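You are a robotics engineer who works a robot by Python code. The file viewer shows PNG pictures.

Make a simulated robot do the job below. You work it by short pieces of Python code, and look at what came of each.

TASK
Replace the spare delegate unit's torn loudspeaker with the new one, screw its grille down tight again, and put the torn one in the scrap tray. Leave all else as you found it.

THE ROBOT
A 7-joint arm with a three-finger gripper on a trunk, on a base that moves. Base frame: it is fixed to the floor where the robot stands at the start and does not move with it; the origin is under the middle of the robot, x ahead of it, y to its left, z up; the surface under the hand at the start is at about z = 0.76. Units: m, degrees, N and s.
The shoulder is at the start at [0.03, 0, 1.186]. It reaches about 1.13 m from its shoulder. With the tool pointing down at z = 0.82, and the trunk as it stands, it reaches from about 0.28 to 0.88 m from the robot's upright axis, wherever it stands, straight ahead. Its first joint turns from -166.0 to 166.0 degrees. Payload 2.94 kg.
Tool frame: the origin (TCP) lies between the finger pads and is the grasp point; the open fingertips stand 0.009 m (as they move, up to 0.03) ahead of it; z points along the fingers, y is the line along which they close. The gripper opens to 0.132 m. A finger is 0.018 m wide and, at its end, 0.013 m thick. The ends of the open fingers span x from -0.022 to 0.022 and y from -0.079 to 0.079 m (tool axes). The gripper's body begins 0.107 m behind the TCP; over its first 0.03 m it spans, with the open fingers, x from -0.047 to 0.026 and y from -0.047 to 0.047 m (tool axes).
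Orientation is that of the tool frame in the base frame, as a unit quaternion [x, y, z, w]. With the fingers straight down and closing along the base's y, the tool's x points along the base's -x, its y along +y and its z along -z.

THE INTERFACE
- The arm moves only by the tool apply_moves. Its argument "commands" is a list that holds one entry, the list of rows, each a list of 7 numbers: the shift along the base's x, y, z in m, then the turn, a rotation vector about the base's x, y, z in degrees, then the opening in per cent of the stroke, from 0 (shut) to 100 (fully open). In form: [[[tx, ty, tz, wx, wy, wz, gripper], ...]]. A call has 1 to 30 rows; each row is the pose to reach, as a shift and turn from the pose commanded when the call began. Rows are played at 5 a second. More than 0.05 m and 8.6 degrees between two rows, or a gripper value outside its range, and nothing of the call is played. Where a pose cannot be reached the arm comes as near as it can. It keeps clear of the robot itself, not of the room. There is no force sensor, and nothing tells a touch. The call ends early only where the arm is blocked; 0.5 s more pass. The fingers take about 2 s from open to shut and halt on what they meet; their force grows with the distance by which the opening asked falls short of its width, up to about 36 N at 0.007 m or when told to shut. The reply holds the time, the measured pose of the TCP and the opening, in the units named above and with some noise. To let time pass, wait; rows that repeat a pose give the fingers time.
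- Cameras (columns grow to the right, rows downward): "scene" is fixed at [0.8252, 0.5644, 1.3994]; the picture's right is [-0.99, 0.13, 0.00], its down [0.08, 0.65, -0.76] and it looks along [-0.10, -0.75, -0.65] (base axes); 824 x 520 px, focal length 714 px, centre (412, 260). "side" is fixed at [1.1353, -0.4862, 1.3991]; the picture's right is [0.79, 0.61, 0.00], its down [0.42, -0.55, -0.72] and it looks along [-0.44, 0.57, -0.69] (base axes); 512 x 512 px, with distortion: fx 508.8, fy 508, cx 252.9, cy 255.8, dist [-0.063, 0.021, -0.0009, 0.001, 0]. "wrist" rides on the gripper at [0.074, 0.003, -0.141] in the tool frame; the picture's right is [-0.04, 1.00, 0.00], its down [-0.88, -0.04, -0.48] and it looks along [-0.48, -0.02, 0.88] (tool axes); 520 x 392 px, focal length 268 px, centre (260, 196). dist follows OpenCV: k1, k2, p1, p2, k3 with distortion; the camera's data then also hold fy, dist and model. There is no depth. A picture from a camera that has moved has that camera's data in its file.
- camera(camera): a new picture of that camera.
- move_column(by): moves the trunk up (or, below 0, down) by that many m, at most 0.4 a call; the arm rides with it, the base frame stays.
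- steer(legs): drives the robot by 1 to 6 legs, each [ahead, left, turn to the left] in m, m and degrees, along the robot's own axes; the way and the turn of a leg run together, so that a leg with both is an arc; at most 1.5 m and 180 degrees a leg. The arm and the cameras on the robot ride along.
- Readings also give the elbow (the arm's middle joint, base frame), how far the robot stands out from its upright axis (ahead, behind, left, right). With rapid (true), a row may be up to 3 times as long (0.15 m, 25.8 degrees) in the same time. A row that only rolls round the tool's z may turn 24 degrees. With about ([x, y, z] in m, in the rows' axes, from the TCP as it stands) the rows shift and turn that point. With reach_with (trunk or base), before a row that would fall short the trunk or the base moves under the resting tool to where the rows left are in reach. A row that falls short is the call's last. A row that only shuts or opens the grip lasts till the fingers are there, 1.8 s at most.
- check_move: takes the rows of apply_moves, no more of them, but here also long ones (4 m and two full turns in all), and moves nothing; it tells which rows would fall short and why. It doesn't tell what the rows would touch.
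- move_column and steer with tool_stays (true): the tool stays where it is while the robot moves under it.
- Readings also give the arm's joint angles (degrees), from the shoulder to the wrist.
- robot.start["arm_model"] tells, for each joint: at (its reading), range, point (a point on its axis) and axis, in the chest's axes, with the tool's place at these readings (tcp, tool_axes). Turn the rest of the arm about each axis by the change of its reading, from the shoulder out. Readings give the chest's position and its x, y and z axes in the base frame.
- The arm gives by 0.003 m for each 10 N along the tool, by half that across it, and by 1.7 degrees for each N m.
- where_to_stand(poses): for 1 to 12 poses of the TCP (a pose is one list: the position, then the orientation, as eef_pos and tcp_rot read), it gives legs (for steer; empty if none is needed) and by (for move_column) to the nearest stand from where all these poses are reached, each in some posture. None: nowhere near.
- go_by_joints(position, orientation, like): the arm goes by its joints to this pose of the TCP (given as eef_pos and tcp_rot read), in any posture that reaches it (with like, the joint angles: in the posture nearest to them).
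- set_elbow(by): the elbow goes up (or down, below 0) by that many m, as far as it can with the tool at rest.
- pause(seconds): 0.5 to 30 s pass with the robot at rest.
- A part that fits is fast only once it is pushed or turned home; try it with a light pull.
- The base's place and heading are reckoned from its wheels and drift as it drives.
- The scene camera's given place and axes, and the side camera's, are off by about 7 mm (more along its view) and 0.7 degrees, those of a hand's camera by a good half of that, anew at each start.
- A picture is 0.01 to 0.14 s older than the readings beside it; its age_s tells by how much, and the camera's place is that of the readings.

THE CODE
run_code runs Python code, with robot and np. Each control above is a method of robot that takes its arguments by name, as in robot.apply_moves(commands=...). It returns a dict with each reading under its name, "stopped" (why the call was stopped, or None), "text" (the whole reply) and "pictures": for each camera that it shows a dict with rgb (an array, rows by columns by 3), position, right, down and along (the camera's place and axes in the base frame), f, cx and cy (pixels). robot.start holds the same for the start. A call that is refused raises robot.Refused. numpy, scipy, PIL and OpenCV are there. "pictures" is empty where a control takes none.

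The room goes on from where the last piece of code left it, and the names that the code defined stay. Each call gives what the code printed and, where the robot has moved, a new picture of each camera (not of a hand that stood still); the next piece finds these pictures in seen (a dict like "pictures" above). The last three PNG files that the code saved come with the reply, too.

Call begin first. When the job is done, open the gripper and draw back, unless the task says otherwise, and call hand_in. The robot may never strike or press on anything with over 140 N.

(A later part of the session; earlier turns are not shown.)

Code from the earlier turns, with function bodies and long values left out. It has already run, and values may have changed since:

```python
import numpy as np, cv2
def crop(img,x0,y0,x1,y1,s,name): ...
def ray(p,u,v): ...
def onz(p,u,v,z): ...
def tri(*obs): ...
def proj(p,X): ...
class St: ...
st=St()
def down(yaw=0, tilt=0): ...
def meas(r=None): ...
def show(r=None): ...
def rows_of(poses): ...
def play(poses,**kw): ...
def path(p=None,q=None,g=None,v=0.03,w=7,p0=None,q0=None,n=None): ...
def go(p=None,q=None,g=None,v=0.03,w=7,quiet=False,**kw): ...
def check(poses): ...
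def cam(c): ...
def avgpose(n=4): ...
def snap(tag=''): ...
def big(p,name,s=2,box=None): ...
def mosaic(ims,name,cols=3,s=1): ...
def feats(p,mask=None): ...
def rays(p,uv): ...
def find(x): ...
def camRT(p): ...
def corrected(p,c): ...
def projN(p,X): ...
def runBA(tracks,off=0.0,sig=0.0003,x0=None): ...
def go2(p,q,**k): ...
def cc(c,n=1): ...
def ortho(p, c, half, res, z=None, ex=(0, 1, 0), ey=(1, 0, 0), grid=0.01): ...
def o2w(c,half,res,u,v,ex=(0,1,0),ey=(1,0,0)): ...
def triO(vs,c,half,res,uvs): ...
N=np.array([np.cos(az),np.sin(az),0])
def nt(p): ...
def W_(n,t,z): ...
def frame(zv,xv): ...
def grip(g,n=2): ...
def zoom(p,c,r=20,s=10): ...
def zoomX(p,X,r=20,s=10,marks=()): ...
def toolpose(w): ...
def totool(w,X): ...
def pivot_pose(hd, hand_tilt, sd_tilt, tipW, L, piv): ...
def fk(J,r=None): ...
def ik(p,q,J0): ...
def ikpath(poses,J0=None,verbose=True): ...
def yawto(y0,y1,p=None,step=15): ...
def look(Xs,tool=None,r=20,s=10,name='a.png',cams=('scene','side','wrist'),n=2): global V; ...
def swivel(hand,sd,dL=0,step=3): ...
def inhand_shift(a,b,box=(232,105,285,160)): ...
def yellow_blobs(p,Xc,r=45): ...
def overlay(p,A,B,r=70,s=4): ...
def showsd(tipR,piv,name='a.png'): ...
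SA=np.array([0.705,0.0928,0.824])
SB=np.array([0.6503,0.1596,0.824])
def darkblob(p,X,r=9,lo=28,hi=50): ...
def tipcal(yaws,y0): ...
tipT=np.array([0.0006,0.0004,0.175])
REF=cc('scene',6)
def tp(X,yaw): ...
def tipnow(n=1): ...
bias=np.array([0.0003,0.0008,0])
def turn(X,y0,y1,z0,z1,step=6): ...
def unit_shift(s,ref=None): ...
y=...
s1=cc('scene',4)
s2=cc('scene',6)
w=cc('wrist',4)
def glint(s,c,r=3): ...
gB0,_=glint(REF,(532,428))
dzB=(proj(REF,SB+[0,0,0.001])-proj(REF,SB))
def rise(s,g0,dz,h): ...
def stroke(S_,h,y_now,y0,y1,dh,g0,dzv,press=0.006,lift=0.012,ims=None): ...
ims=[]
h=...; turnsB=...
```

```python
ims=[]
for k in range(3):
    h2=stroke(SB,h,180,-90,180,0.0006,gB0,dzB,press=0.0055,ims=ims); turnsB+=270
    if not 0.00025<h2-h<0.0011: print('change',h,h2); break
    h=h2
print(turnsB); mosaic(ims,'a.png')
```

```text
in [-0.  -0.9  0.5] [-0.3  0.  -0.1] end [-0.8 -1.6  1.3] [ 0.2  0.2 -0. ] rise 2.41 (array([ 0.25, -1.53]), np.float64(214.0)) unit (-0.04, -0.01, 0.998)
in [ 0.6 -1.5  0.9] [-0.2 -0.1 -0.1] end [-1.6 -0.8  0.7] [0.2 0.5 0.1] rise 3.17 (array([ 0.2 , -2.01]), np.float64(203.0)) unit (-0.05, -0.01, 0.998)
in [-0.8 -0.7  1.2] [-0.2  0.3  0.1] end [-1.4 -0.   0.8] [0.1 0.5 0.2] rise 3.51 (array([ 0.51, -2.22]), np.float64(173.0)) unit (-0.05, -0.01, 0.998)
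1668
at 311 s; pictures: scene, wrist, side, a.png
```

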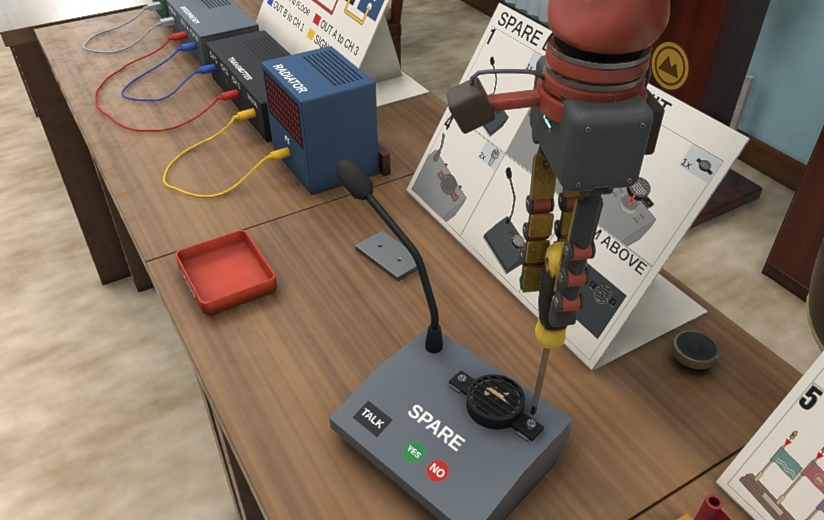

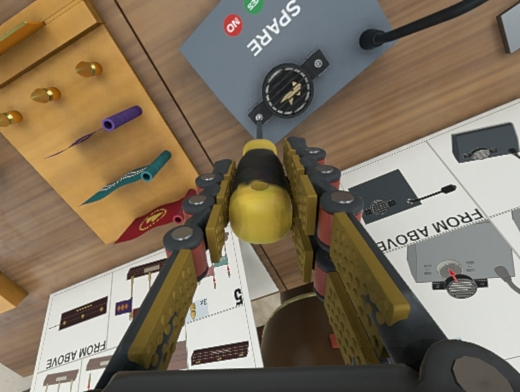

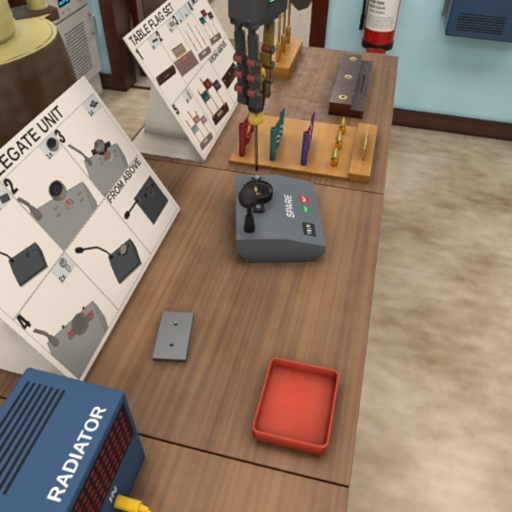

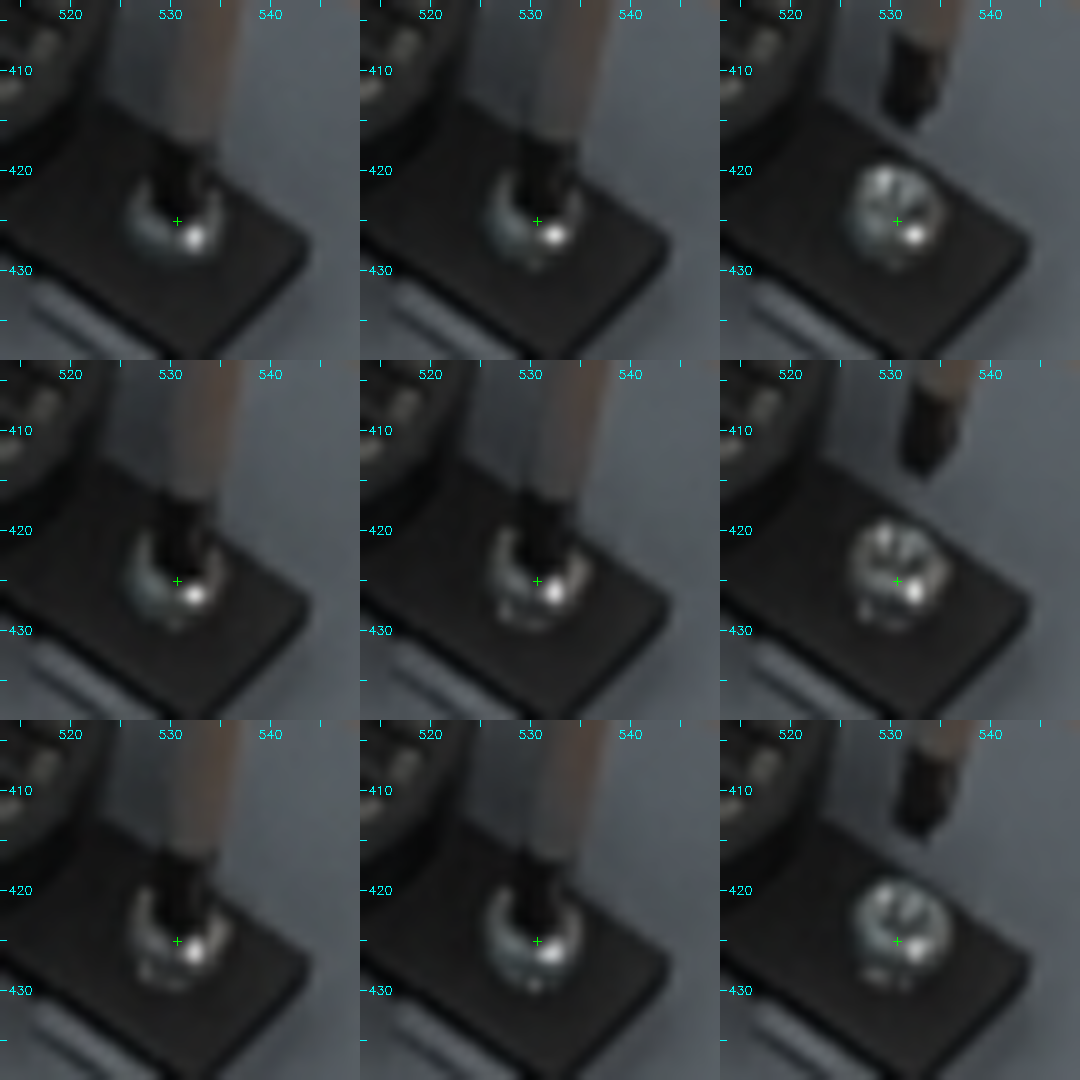

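```python
ims=[]
h2=stroke(SB,0.0033,180,-90,180,0.0003,gB0,dzB,press=0.0048,ims=ims); turnsB+=270
mosaic(ims,'a.png')
```

```text
in [ 0.7 -1.6  1.6] [-0.2  0.3  0.2] end [-1.4 -1.5  1.6] [-0.1  0.1  0.3] rise 3.95 (array([ 0.36, -2.5 ]), np.float64(203.0)) unit (-0.05, -0.01, 0.998)
at 326 s; pictures: scene, wrist, side, a.png
```

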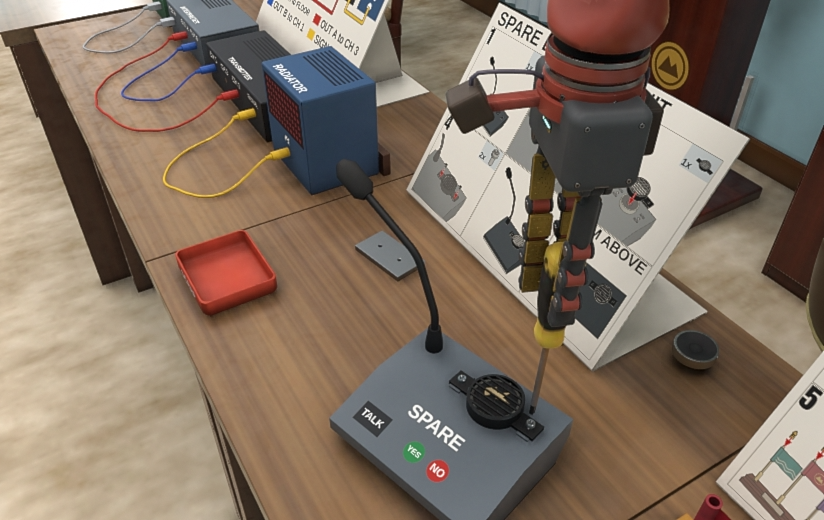

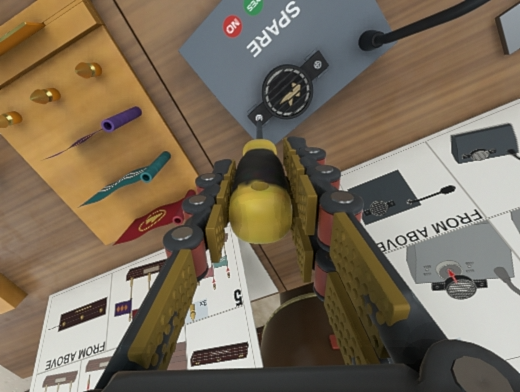

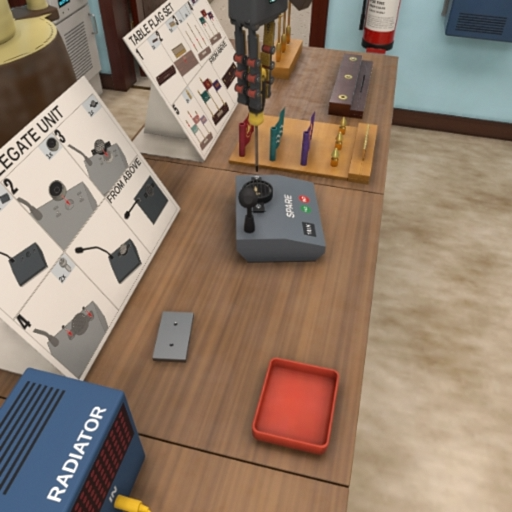

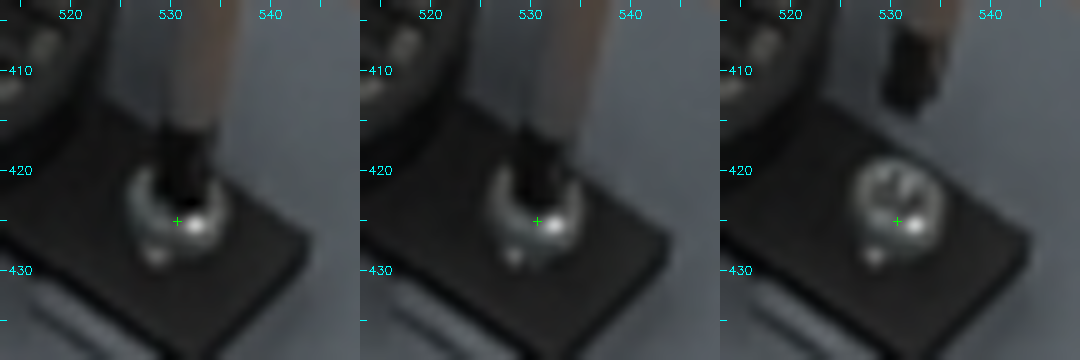

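```python
ims=[]
for k in range(2):
    h2=stroke(SB,0.0036,180,-90,180,0.0003,gB0,dzB,press=0.0048,ims=ims); turnsB+=270
mosaic(ims,'a.png')
```

```text
in [ 0.  -0.4  1.6] [-0.1 -0.2  0.2] end [-0.5 -0.9  0.9] [-0.1  0.1  0.3] rise 3.47 (array([ 0.24, -2.2 ]), np.float64(196.0)) unit (-0.05, -0.01, 0.998)
in [ 0.1 -1.   1.6] [-0.1  0.2  0.2] end [-1.1 -0.3  2.1] [-0.2  0.3  0.2] rise 4.04 (array([ 0.38, -2.56]), np.float64(203.0)) unit (-0.05, -0.01, 0.998)
at 354 s; pictures: scene, wrist, side, a.png
```

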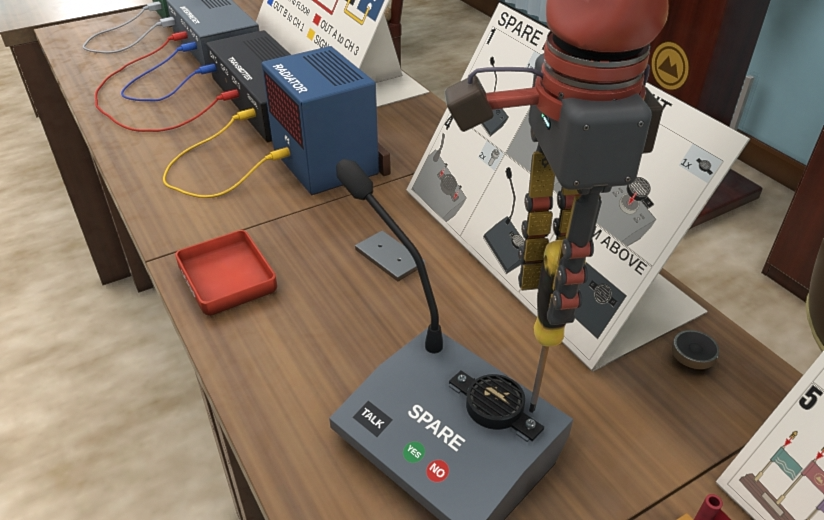

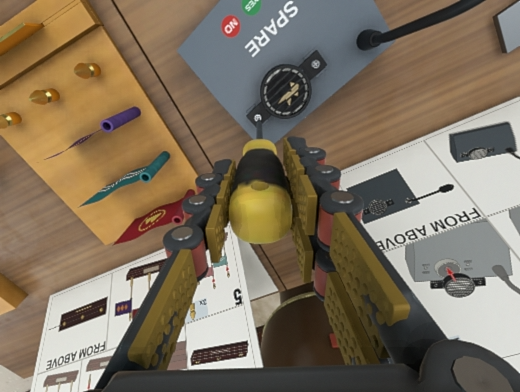

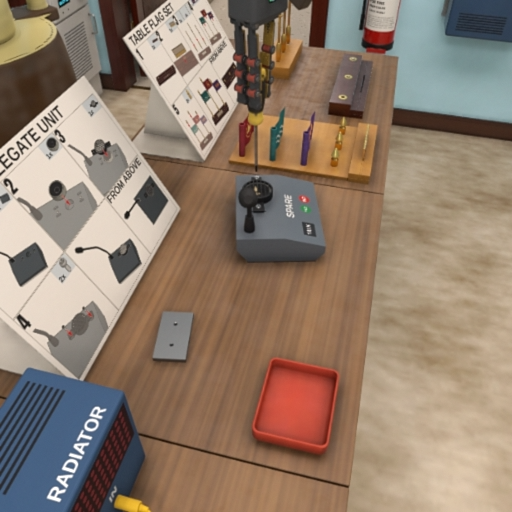

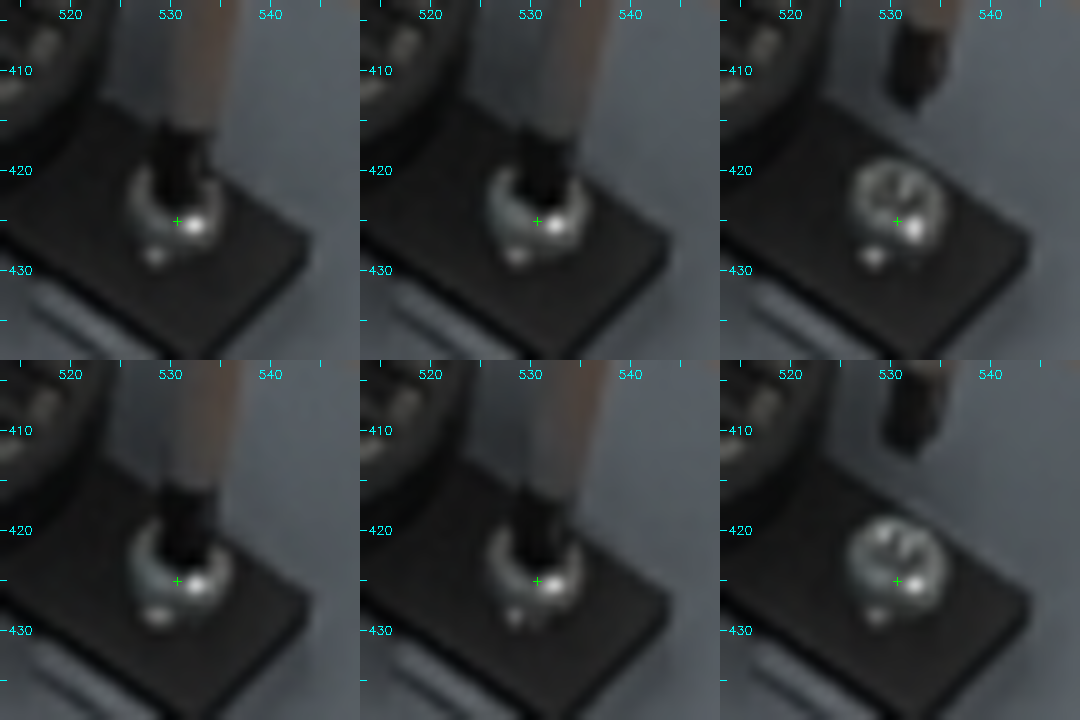

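```python
go(*tp(SB+[0,0,0.04],180),v=0.01,quiet=True)
turn(SB,180,-150,0.04,0.04,20)
go(*tp(SA+bias+[0,0,0.04],-150),v=0.02,quiet=True)
go(*tp(SA+bias+[0,0,0.012],-150),v=0.01,quiet=True)
go(*tp(SA+bias+[0,0,0.002],-150),v=0.003)
look([SA],tipT,15,14,name=None)
mosaic([zoomX(v,SA,15,14,[(SA,(0,255,0))]) for v in (REF,V['scene'],V['side'],V['wrist'])],'a.png',cols=4)
```

```text
t 363.1 p [0.7038 0.0936 1.002 ] err mm [-0.8 -0.   1. ] rot err [ 0.03 -0.11  0.02] open 0.0316 J [-7.8, 28.8, 25.6, 71.5, 0.1, 53.7, 157.7] stop None
tool pt [0.7038 0.0909 0.827 ] minus target mm [-1.2 -1.9  3. ]
at 363 s; pictures: scene, wrist, side, a.png
```

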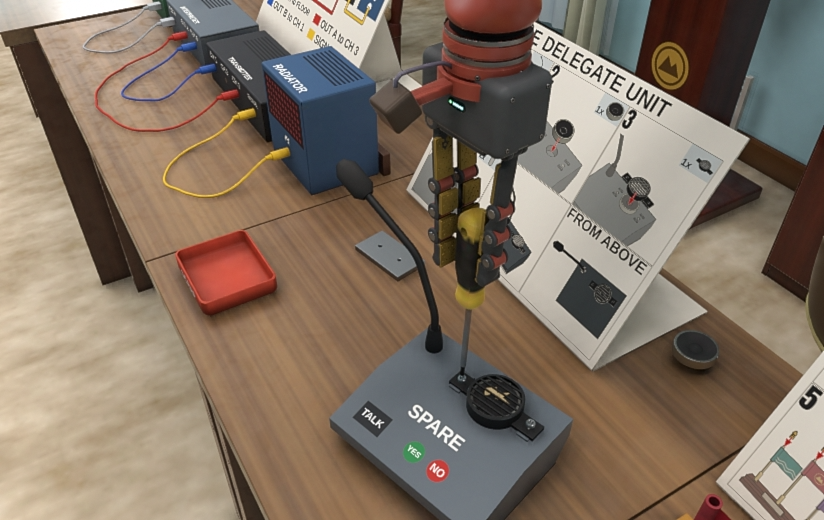

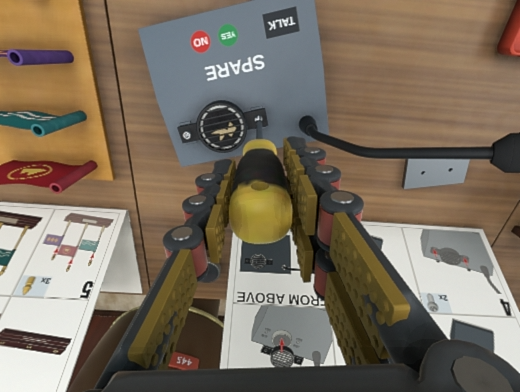

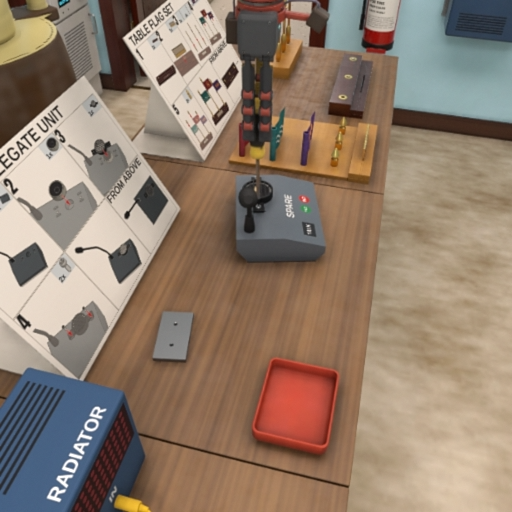

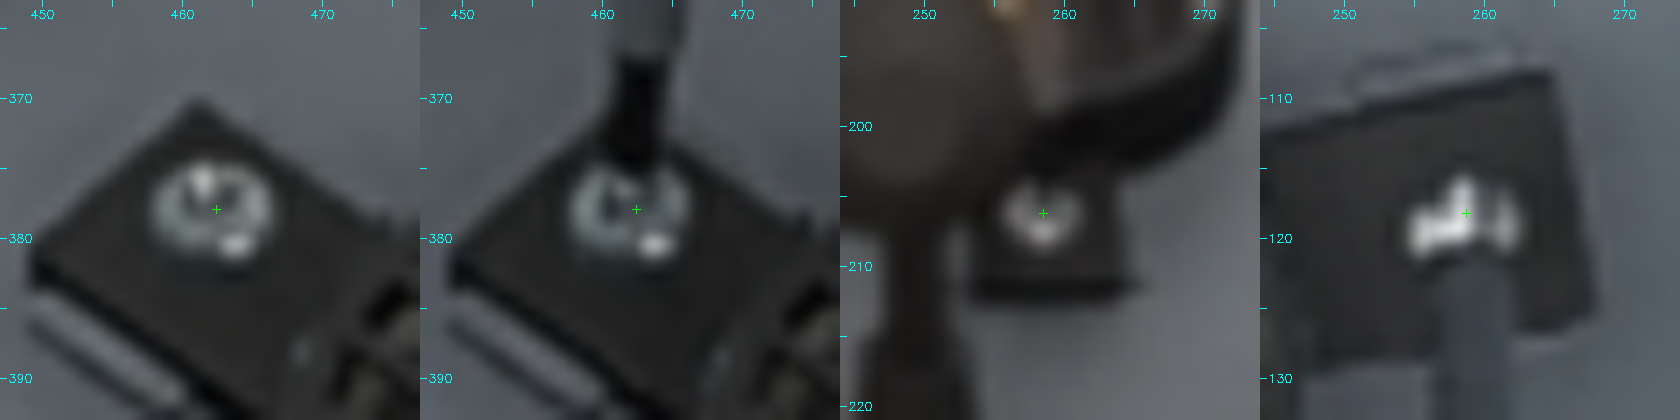

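```python
gA0,_=glint(REF,(463,380)); dzA=(proj(REF,SA+[0,0,0.001])-proj(REF,SA)); print(gA0,dzA)
bias=np.array([0.0005,0.0015,0])
go(*tp(SA+bias+[0,0,0.002],-150),quiet=True)
go(*tp(SA+bias+[0,0,-0.006],-150),v=0.002,quiet=True)
y=-150; ims=[zoomX(cc('scene',2),SA,15,10)]; print(((tipnow()[0]-SA)*1000).round(1))
for k in range(6):
    turn(SA+bias,y,y+15,-0.006,-0.006,5); y+=15
    t_,e_=tipnow(); s=cc('scene',2); print(y,((t_-SA)*1000).round(1),e_.round(2),st.last['opening'],unit_shift(s))
    ims.append(zoomX(s,SA,15,10))
bias=np.array([0.0003,0.0008,0])
turn(SA+bias,y,180,-0.006,-0.0055,8)
go(*tp(SA+bias+[0,0,0.012],180),v=0.004)
s2=cc('scene',5); ims.append(zoomX(s2,SA,15,10)); print(rise(s2,gA0,dzA,0.0007))
mosaic(ims,'a.png',cols=4)
```

```text
[463.8284 379.5919] [ 0.0473 -0.6355]
[-1.  -1.1 -1.2]
-135 [-0.8 -0.2 -1.3] [-0.06  0.21 -0.15] 0.0316 ((-0.06, -0.01, 0.997), (-0.04, -0.02, 0.996))
-120 [-0.2 -1.  -1.8] [-0.23  0.3   0.1 ] 0.0316 ((-0.06, -0.01, 0.997), (-0.04, -0.02, 0.997))
-105 [ 0.3 -1.  -1.1] [-0.42  0.22 -0.12] 0.0316 ((-0.06, -0.01, 0.997), (-0.04, -0.02, 0.997))
-90 [-0.7  1.8 -1.3] [-0.02 -0.   -0.12] 0.0316 ((-0.06, -0.01, 0.997), (-0.05, -0.02, 0.996))
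-75 [-1.   0.  -0.7] [-0.11  0.16 -0.13] 0.0316 ((-0.06, -0.01, 0.997), (-0.05, -0.02, 0.996))
-60 [ 0.8 -0.7 -1.5] [-0.15  0.17 -0.02] 0.0316 ((-0.06, -0.01, 0.996), (-0.05, -0.02, 0.997))
t 379.2 p [0.7044 0.0944 1.0122] err mm [-0.3  0.4  1.2] rot err [-0.11  0.11  0.11] open 0.0316 J [-7.9, 28.6, 25.0, 71.2, -0.1, 55.0, -172.2] stop None
(np.float64(-0.0011298737776084743), array([-0.18,  0.72]), np.float64(181.0))
at 379 s; pictures: scene, wrist, side, a.png
```

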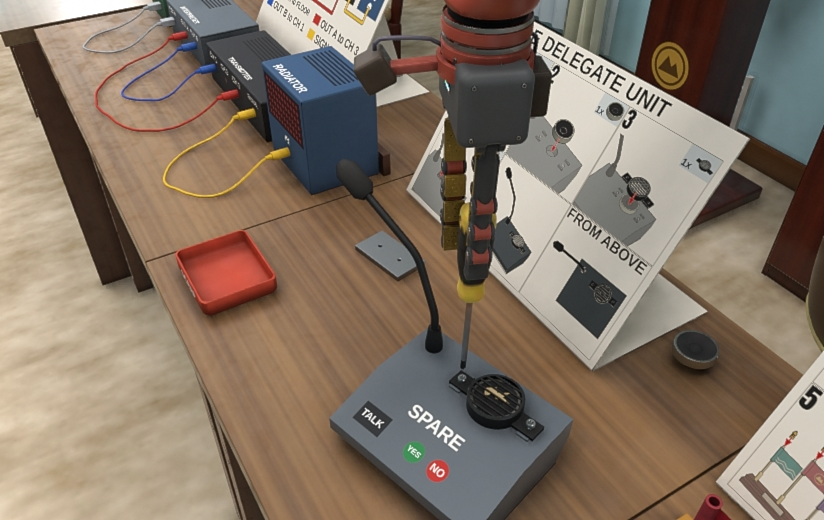

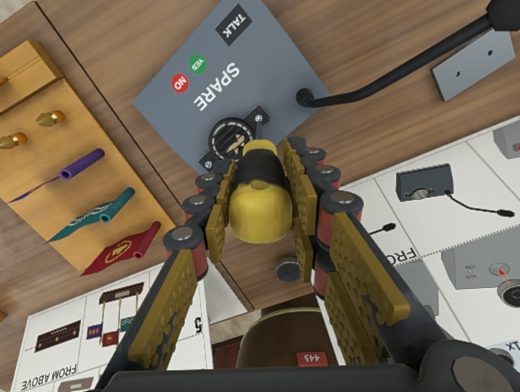

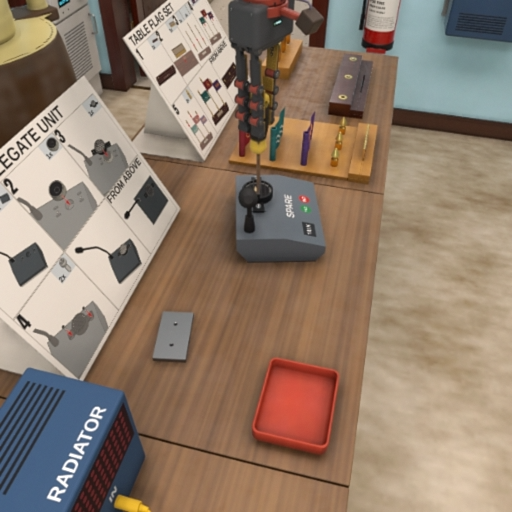

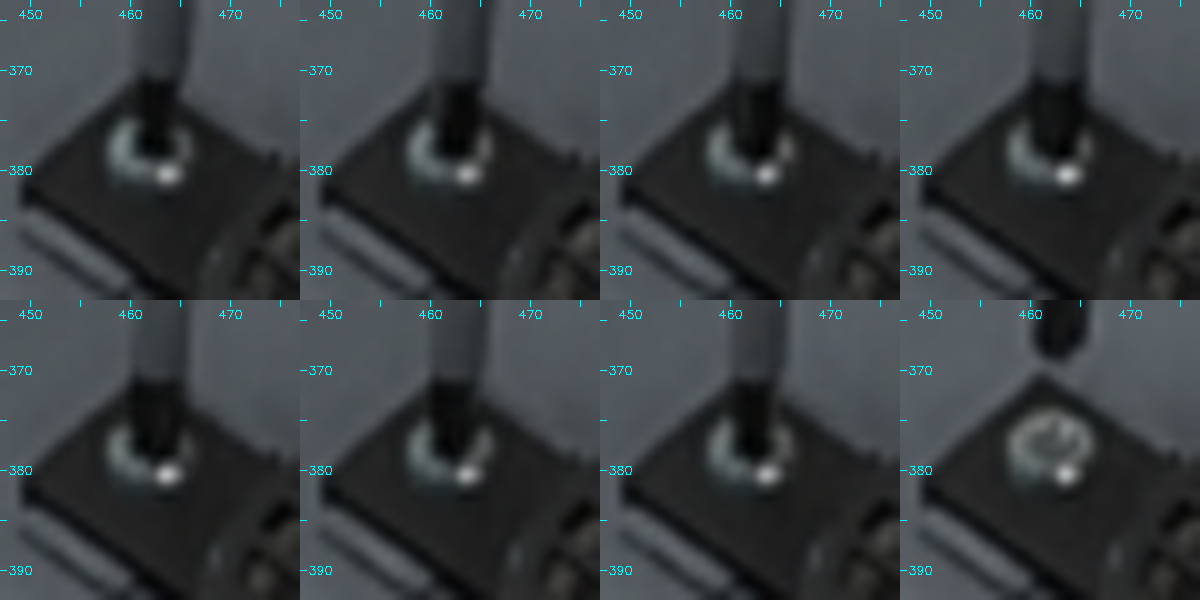

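```python
gA0=np.array([463.7,380.55])
ims=[]; h=0.0006
r_=stroke(SA,h,180,-90,175,0.0006,gA0,dzA,ims=ims); h+=0.0006
for k in range(3):
    r_=stroke(SA,h,175,-95,175,0.0006,gA0,dzA,press=0.0055,ims=ims); h+=0.0006
mosaic(ims,'a.png',cols=6,s=0.75)
```

```text
in [ 0.4 -2.9  1.9] [-0.4 -0.   0. ] end [-0.5 -0.8 -0.4] [0.  0.1 0.2] rise 1.5 (array([-0.06, -0.95]), np.float64(171.0)) unit (-0.08, -0.02, 0.995)
in [ 0.5 -0.6 -1. ] [-0.2  0.2  0.3] end [ 0.1 -1.1 -0.2] [0.3 0.3 0.4] rise 1.87 (array([ 0.18, -1.19]), np.float64(189.0)) unit (-0.09, -0.02, 0.994)
in [0.  0.1 0.7] [ 0.2 -0.1  0.4] end [-0.5 -1.1  0.5] [0.2 0.4 0.2] rise 2.2 (array([-0.02, -1.4 ]), np.float64(184.0)) unit (-0.09, -0.02, 0.993)
in [-0.1  0.   0.1] [-0.2 -0.2  0.2] end [-0.9  0.5  0.9] [0.2 0.5 0.1] rise 3.57 (array([ 0.33, -2.27]), np.float64(168.0)) unit (-0.1, -0.03, 0.993)
at 436 s; pictures: scene, wrist, side, a.png
```

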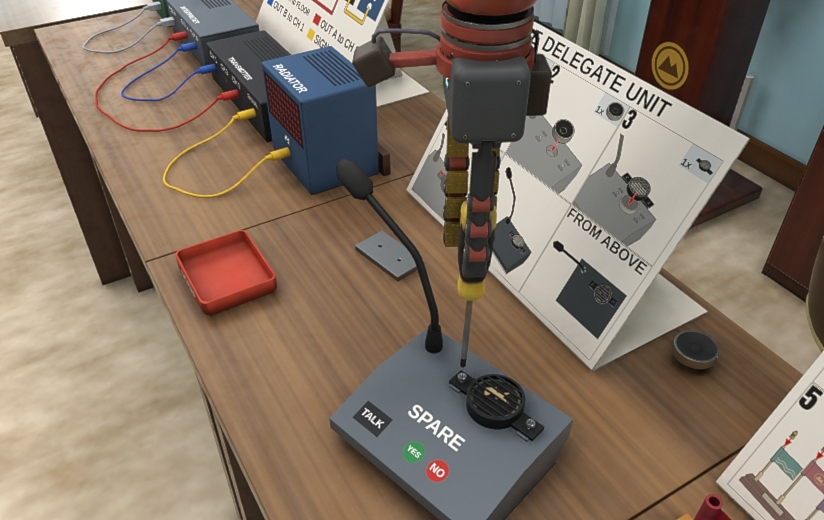

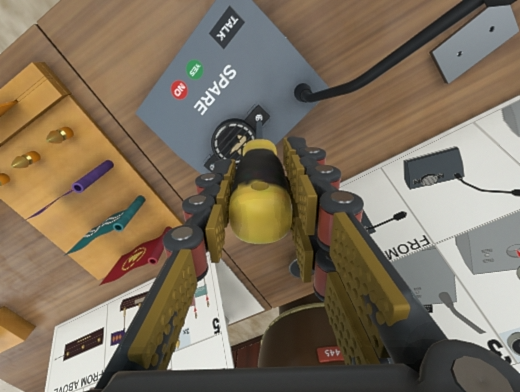

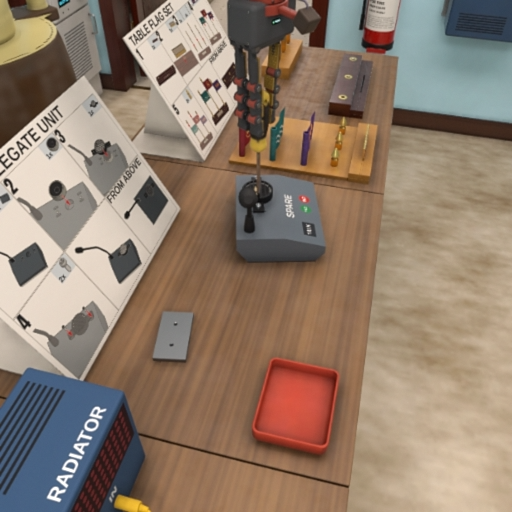

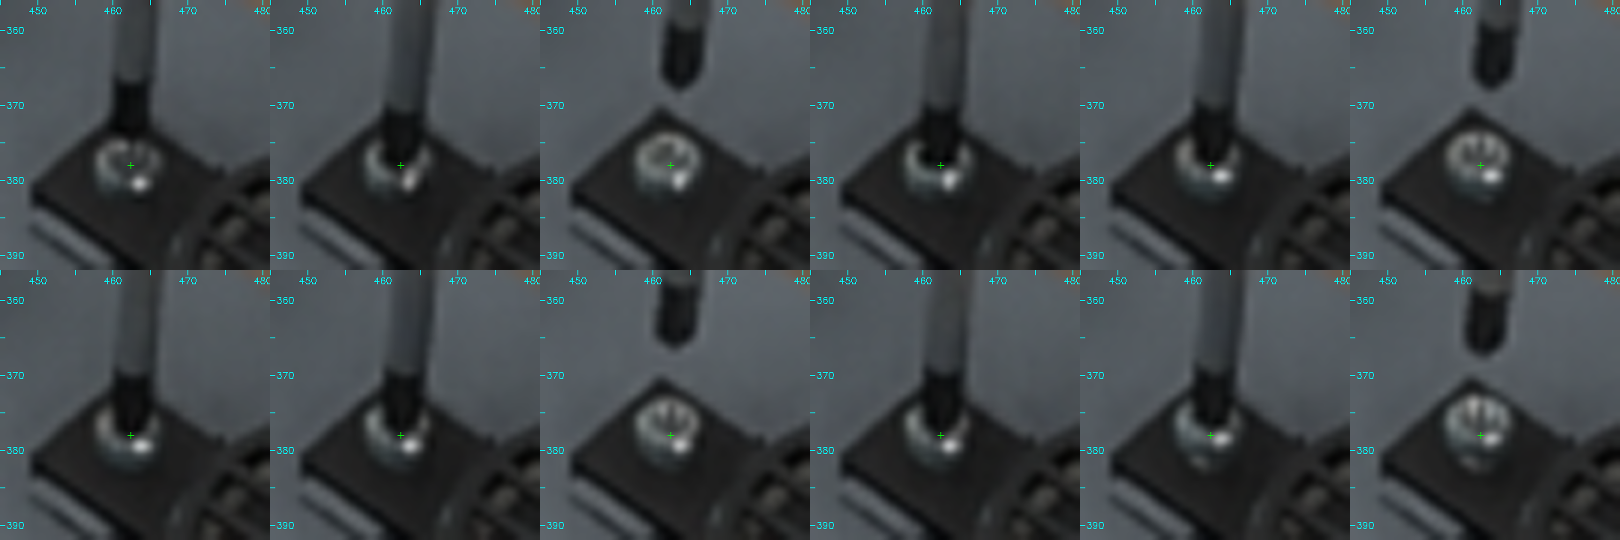

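```python
from scipy.ndimage import map_coordinates
def shaft_mark(s,Xp):
    # centre of the upper border of the black tip section in the scene picture
    g=cv2.cvtColor(s['rgb'],cv2.COLOR_RGB2GRAY).astype(float)
    c=proj(s,Xp); d=proj(s,Xp-[0,0,0.001])-c; d/=np.linalg.norm(d); n=np.array([d[1],-d[0]])
    a=np.arange(-6,6.01,0.1); b=np.arange(-9,9.01,0.1)
    Q=c+a[:,None,None]*d+b[None,:,None]*n
    G=map_coordinates(g,[Q[...,1]-0.5,Q[...,0]-0.5],order=1)
    best=None
    Sm=cv2.blur(G,(25,1)); sc=np.full(G.shape,-1e9)
    sc[15:-25]=Sm[:-40]-np.maximum(Sm[27:-13],Sm[40:])*2
    sc[:,:45]=-1e9; sc[:,-45:]=-1e9
    side=np.minimum(np.roll(Sm,40,1),np.roll(Sm,-40,1)); sc+=0.5*np.roll(side,-15,0)
    j,i=np.unravel_index(sc.argmax(),sc.shape)
    row=G[j+8:j+22].mean(0); lo=row[i-8:i+9].min()
    def edge(r,i,stp,thr):
        k=i
        while 0<k<len(r)-1 and r[k]<thr: k+=stp
        return k
    l=edge(row,i,-1,(lo+row[max(i-45,0)])/2); r_=edge(row,i,1,(lo+row[min(i+45,len(row)-1)])/2); ic=(l+r_)//2
    col=G[:,ic-10:ic+11].mean(1); jj=min(j+18,len(col)-1); t=edge(col,jj,-1,(col[jj]+col[max(j-18,0)])/2)
    return c+a[t]*d+b[(l+r_)//2]*n,(r_-l)/10
MARK=0.0125
def tip_seen():
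    t_,_=tipnow(); s=cc('scene',2); m,wd=shaft_mark(s,t_+[0,0,MARK])
    X=onz(s,*m,t_[2]+MARK)-[0,0,MARK]
    return X,t_,wd,s
def align(S_,z,yaw,tol=0.001,verbose=True):
    off=bias.copy()
    for it in range(4):
        go(*tp(S_+off+[0,0,z],yaw),v=0.004,quiet=True)
        X,t_,wd,s=tip_seen(); e=(X-S_); er=t_-S_-[-0.0003,-0.0007,0]
        ok=3<wd<7.5 and np.linalg.norm((e-er)[:2])<0.003
        e=(0.7*e+0.3*er) if ok else er
        if verbose: print('   align',((X-S_)*1000).round(1),'read',(er*1000).round(1),wd)
        if np.linalg.norm(e[:2])<tol: break
        off[:2]-=0.8*e[:2]
    return off
def stroke(S_,h,y_now,y0,y1,dh,g0,dzv,press=0.006,lift=0.012,ims=None,step=8):
    X=S_+bias
    turn(X,y_now,y0,h+lift,h+lift,20)
    off=align(S_,h+0.003,y0)
    go(*tp(S_+off+[0,0,h-press],y0),v=0.003,quiet=True)
    t0,e0=tipnow(); sa=cc('scene',2)
    turn(X,y0,y1,h-press,h-press+dh,step)
    t1,e1=tipnow(); sb=cc('scene',3)
    go(*tp(X+[0,0,h+dh+lift],y1),v=0.004,quiet=True)
    sc=cc('scene',4); r_=rise(sc,g0,dzv,h+dh)
    print('in',((t0-S_)*1000).round(1),e0.round(1),'end',((t1-S_)*1000).round(1),e1.round(1),'rise',round(r_[0]*1000,2),r_[1:],'unit',unit_shift(sc)[0])
    if ims is not None: ims+= [zoomX(v,S_+[0,0,0.006],18,10,[(S_,(0,255,0))]) for v in (sa,sb,sc)]
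    return r_[0]
ims=[]
for h in (0.003,0.0035,0.0036):
    r_=stroke(SA,h,175,-95,175,0.0003,gA0,dzA,press=0.005,ims=ims)
mosaic(ims,'a.png',cols=3)
```

```text
align [0.4 0.8 7.1] read [-1.   1.6  7.1] 5.6
   align [0.3 0.1 7.9] read [ 0.9 -0.6  7.9] 5.6
in [-0.8 -0.7  1.1] [ 0.2 -0.1  0.3] end [-0.5 -0.3  0.9] [0.2 0.3 0.3] rise 3.51 (array([ 0.09, -2.23]), np.float64(178.0)) unit (-0.1, -0.03, 0.992)
   align [-0.5 -0.7  8.5] read [-1.6 -1.   8.5] 5.4
   align [1.2 0.6 8.2] read [1.1 0.4 8.2] 5.4
   align [-0.2  0.3  8.4] read [-1.1 -0.3  8.4] 5.2
in [-0.9 -0.6  1.7] [-0.1  0.2  0.4] end [-0.1 -0.8  1.1] [0.1 0.1 0.2] rise 3.5 (array([ 0.57, -2.23]), np.float64(191.0)) unit (-0.11, -0.03, 0.992)
   align [-0.4 -0.6  7.1] read [-0.4 -0.1  7.1] 5.2
in [ 0.4 -1.8  1.6] [-0.3  0.   0. ] end [-0.6 -1.5  1.2] [-0.2 -0.   0.3] rise 3.58 (array([ 0.22, -2.27]), np.float64(176.0)) unit (-0.11, -0.03, 0.992)
at 482 s; pictures: scene, wrist, side, a.png
```

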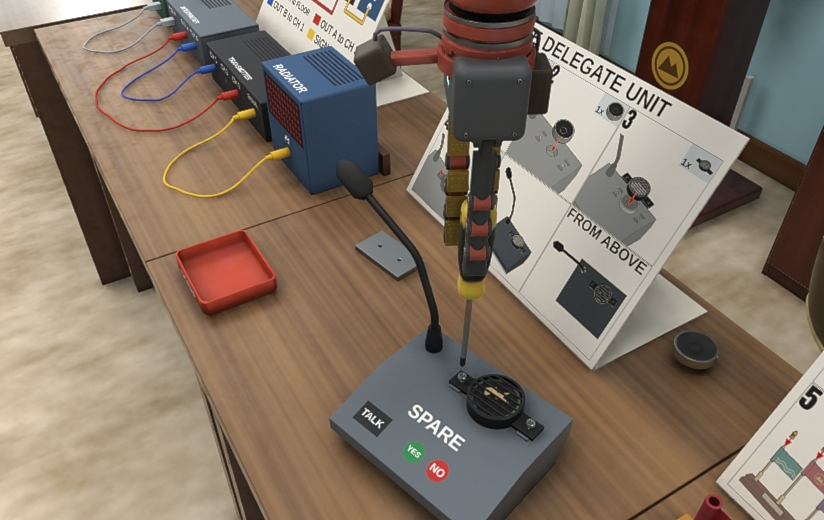

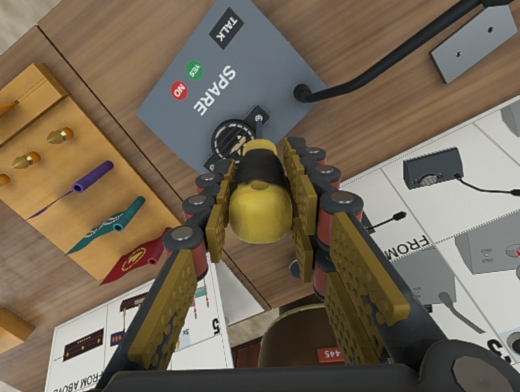

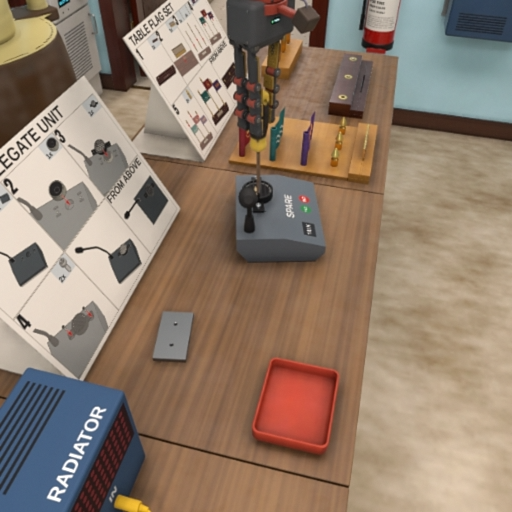

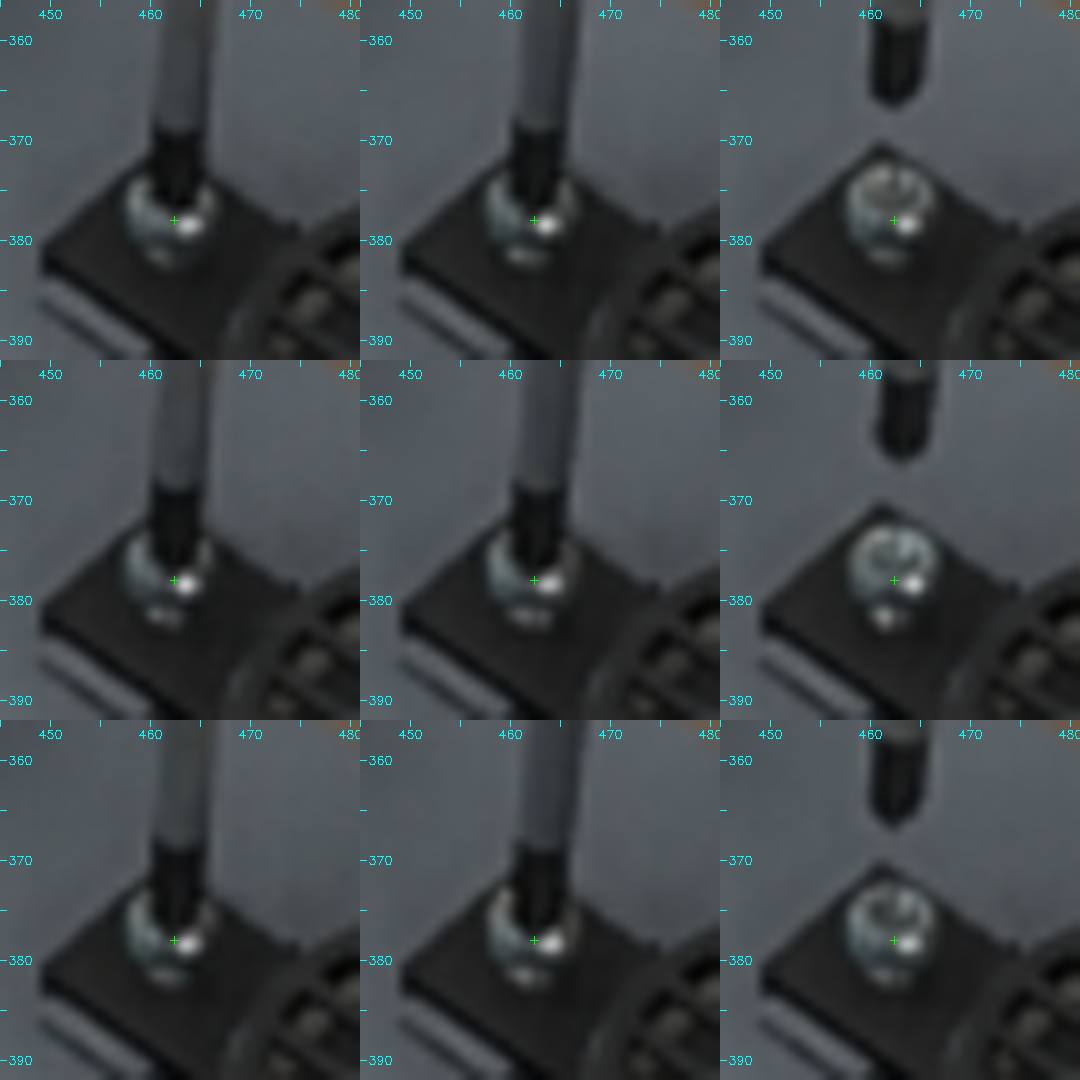

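```python
go(*tp(SA+[0,0,0.05],175),v=0.012,quiet=True)
go(W_(0.60,-0.17,1.20),down(175),quiet=True)
yawto(175,-150,step=20)
hd=N.copy(); pivT=np.array([0.0003,0.0002,0.020]); L0=0.155
tipW=W_(0.556,-0.57,0.759)
p1,q1=pivot_pose(hd,-6,-6,tipW,L0,pivT)
seq=[(-6,-6),(2,-20),(10,-40),(13,-65),(13,-84)]
_=ikpath([(W_(0.56,-0.5,1.2),down(-157)),(p1+[0,0,0.1],q1)]+[pivot_pose(hd,a,b,tipW,L0,pivT) for a,b in seq])
go(W_(0.57,-0.52,1.2),down(-157))
go(p1+[0,0,0.10],q1)
go(p1+[0,0,0.01],q1,v=0.015)
look([tipW],tipT,25,10)
```

```text
t 490.3 p [0.6172 0.0763 1.2003] err mm [-1.7 -0.6  0.3] rot err [-0.17  0.19  0.38] open 0.0316 J [-7.4, 9.7, 20.9, 80.8, -0.1, 68.6, 157.2] stop None
[ 20.  33.  12.  56.   0.  79. 137.] elbow [ 0.26 -0.22  1.51] wrist [ 0.56 -0.5   1.47] err 0.0
[ 21.  52.  12.  44.  -4.  76. 137.] elbow [ 0.31 -0.29  1.39] wrist [ 0.6  -0.57  1.3 ] err 0.0
[ 21.  57.  15.  45.  -4.  68. 138.] elbow [ 0.32 -0.3   1.35] wrist [ 0.6  -0.57  1.2 ] err 0.0
[ 22.  56.  16.  45.   2.  61. 135.] elbow [ 0.32 -0.3   1.34] wrist [ 0.6  -0.57  1.19] err 0.0
[ 21.  59.  17.  42.   9.  55. 131.] elbow [ 0.33 -0.3   1.32] wrist [ 0.61 -0.57  1.16] err 0.0
[ 20.  69.  14.  34.  11.  54. 131.] elbow [ 0.35 -0.31  1.26] wrist [ 0.63 -0.57  1.11] err 0.0
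[ 19.  78.  10.  28.  11.  54. 132.] elbow [ 0.36 -0.31  1.2 ] wrist [ 0.65 -0.57  1.06] err 0.0
t 494.1 p [ 0.7296 -0.2585  1.2011] err mm [ 2.2 -1.3  1.1] rot err [-0.02  0.11  0.32] open 0.0316 J [20.4, 36.1, 10.8, 51.8, 0.0, 81.1, 136.4] stop None
t 495.8 p [ 0.7511 -0.3028  1.0331] err mm [ 0.6 -1.3  0. ] rot err [-0.06 -0.05  0.08] open 0.0316 J [21.5, 49.8, 12.9, 46.1, -4.1, 75.0, 136.6] stop None
t 497.6 p [ 0.7518 -0.3003  0.9441] err mm [1.3 1.2 1. ] rot err [-0.06 -0.05  0.08] open 0.0316 J [21.3, 53.5, 16.1, 46.7, -4.3, 67.6, 137.3] stop None
tool pt [ 0.7355 -0.3071  0.7698] minus target mm [ 1.5  1.6 10.8]
at 498 s; pictures: scene, wrist, side, a.png
```

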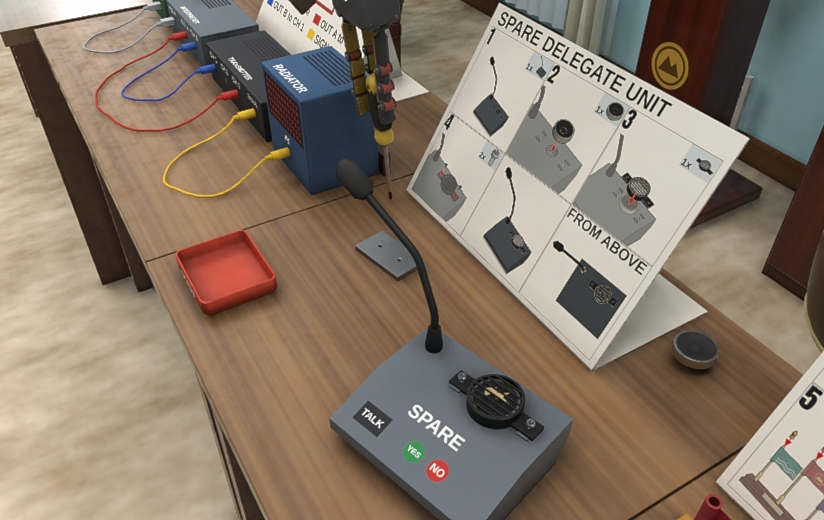

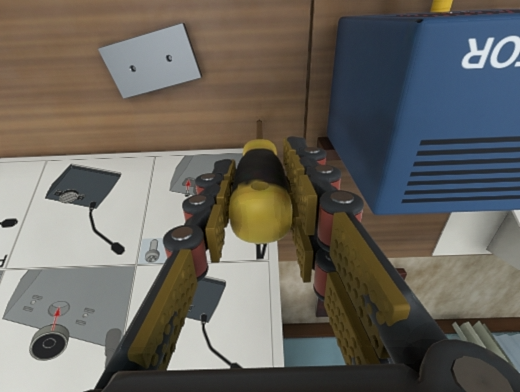

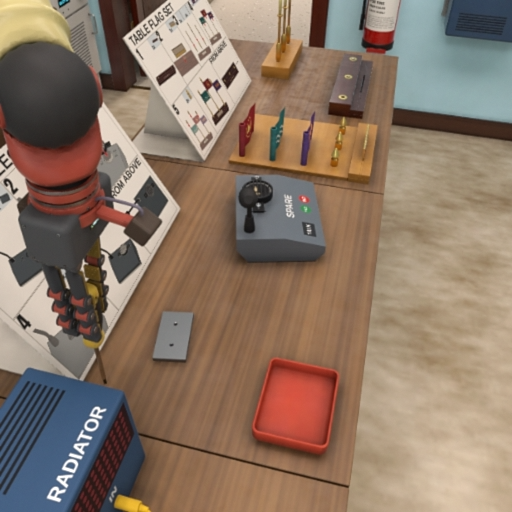

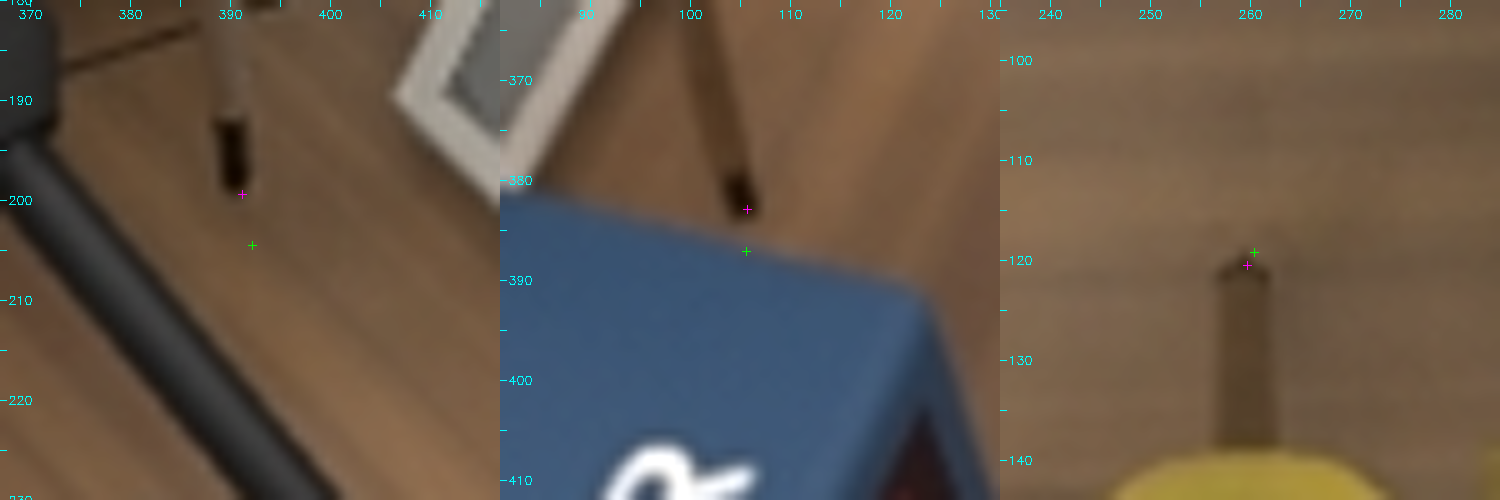

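```python
go(p1+[0,0,-0.002],q1,v=0.003)
grip(21,3)
go(p1+[0,0,-0.005],q1,v=0.003)
pv=dict(hand=-6,sd=-6,L=L0,piv=pivT.copy(),tip=tipW+[0,0,-0.005])
swivel(2,-20,0,step=1.5)
look([tipW],None,name=None); showsd(tipW+[0.001,0.001,0],pivT,'a.png')
swivel(8,-35,0,step=2)
look([tipW],None,name=None); showsd(tipW+[0.001,0.001,0],pivT,'b.png')
```

```text
t 499.0 p [ 0.7506 -0.3007  0.9361] err mm [0.1 0.8 5. ] rot err [0.24 0.25 0.2 ] open 0.0316 J [21.4, 54.4, 16.2, 46.4, -4.4, 67.2, 137.4] stop None
t 499.7 p [ 0.7498 -0.3019  0.9361] err mm [-0.7 -0.4  5. ] rot err [0.37 0.16 0.19] open 0.0316 J [21.5, 54.5, 16.1, 46.2, -4.2, 67.4, 137.2] stop None
t 500.3 p [ 0.7511 -0.3017  0.9348] err mm [ 0.6 -0.2  6.7] rot err [0.55 0.43 0.07] open 0.0316 J [21.6, 55.3, 15.6, 45.4, -4.1, 68.1, 137.1] stop None
t 502.6 p [ 0.7831 -0.2884  0.9278] err mm [ 1.3 -0.1  8.2] rot err [0.12 0.27 0.17] open 0.0316 J [21.5, 54.5, 17.0, 45.9, 1.6, 61.0, 134.7] stop None
L 0.15662894575578956 offset deg 21.694799276925472 y -0.002431137296608679
t 504.7 p [ 0.8128 -0.2757  0.9041] err mm [-0.2 -0.6  3.4] rot err [-0.33  0.56 -0.02] open 0.0316 J [21.1, 56.9, 17.4, 44.1, 6.2, 56.1, 132.8] stop None
L 0.15172538656181922 offset deg 42.45385474306645 y -0.001522877012148552
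at 505 s; pictures: scene, wrist, side, a.png, b.png
```

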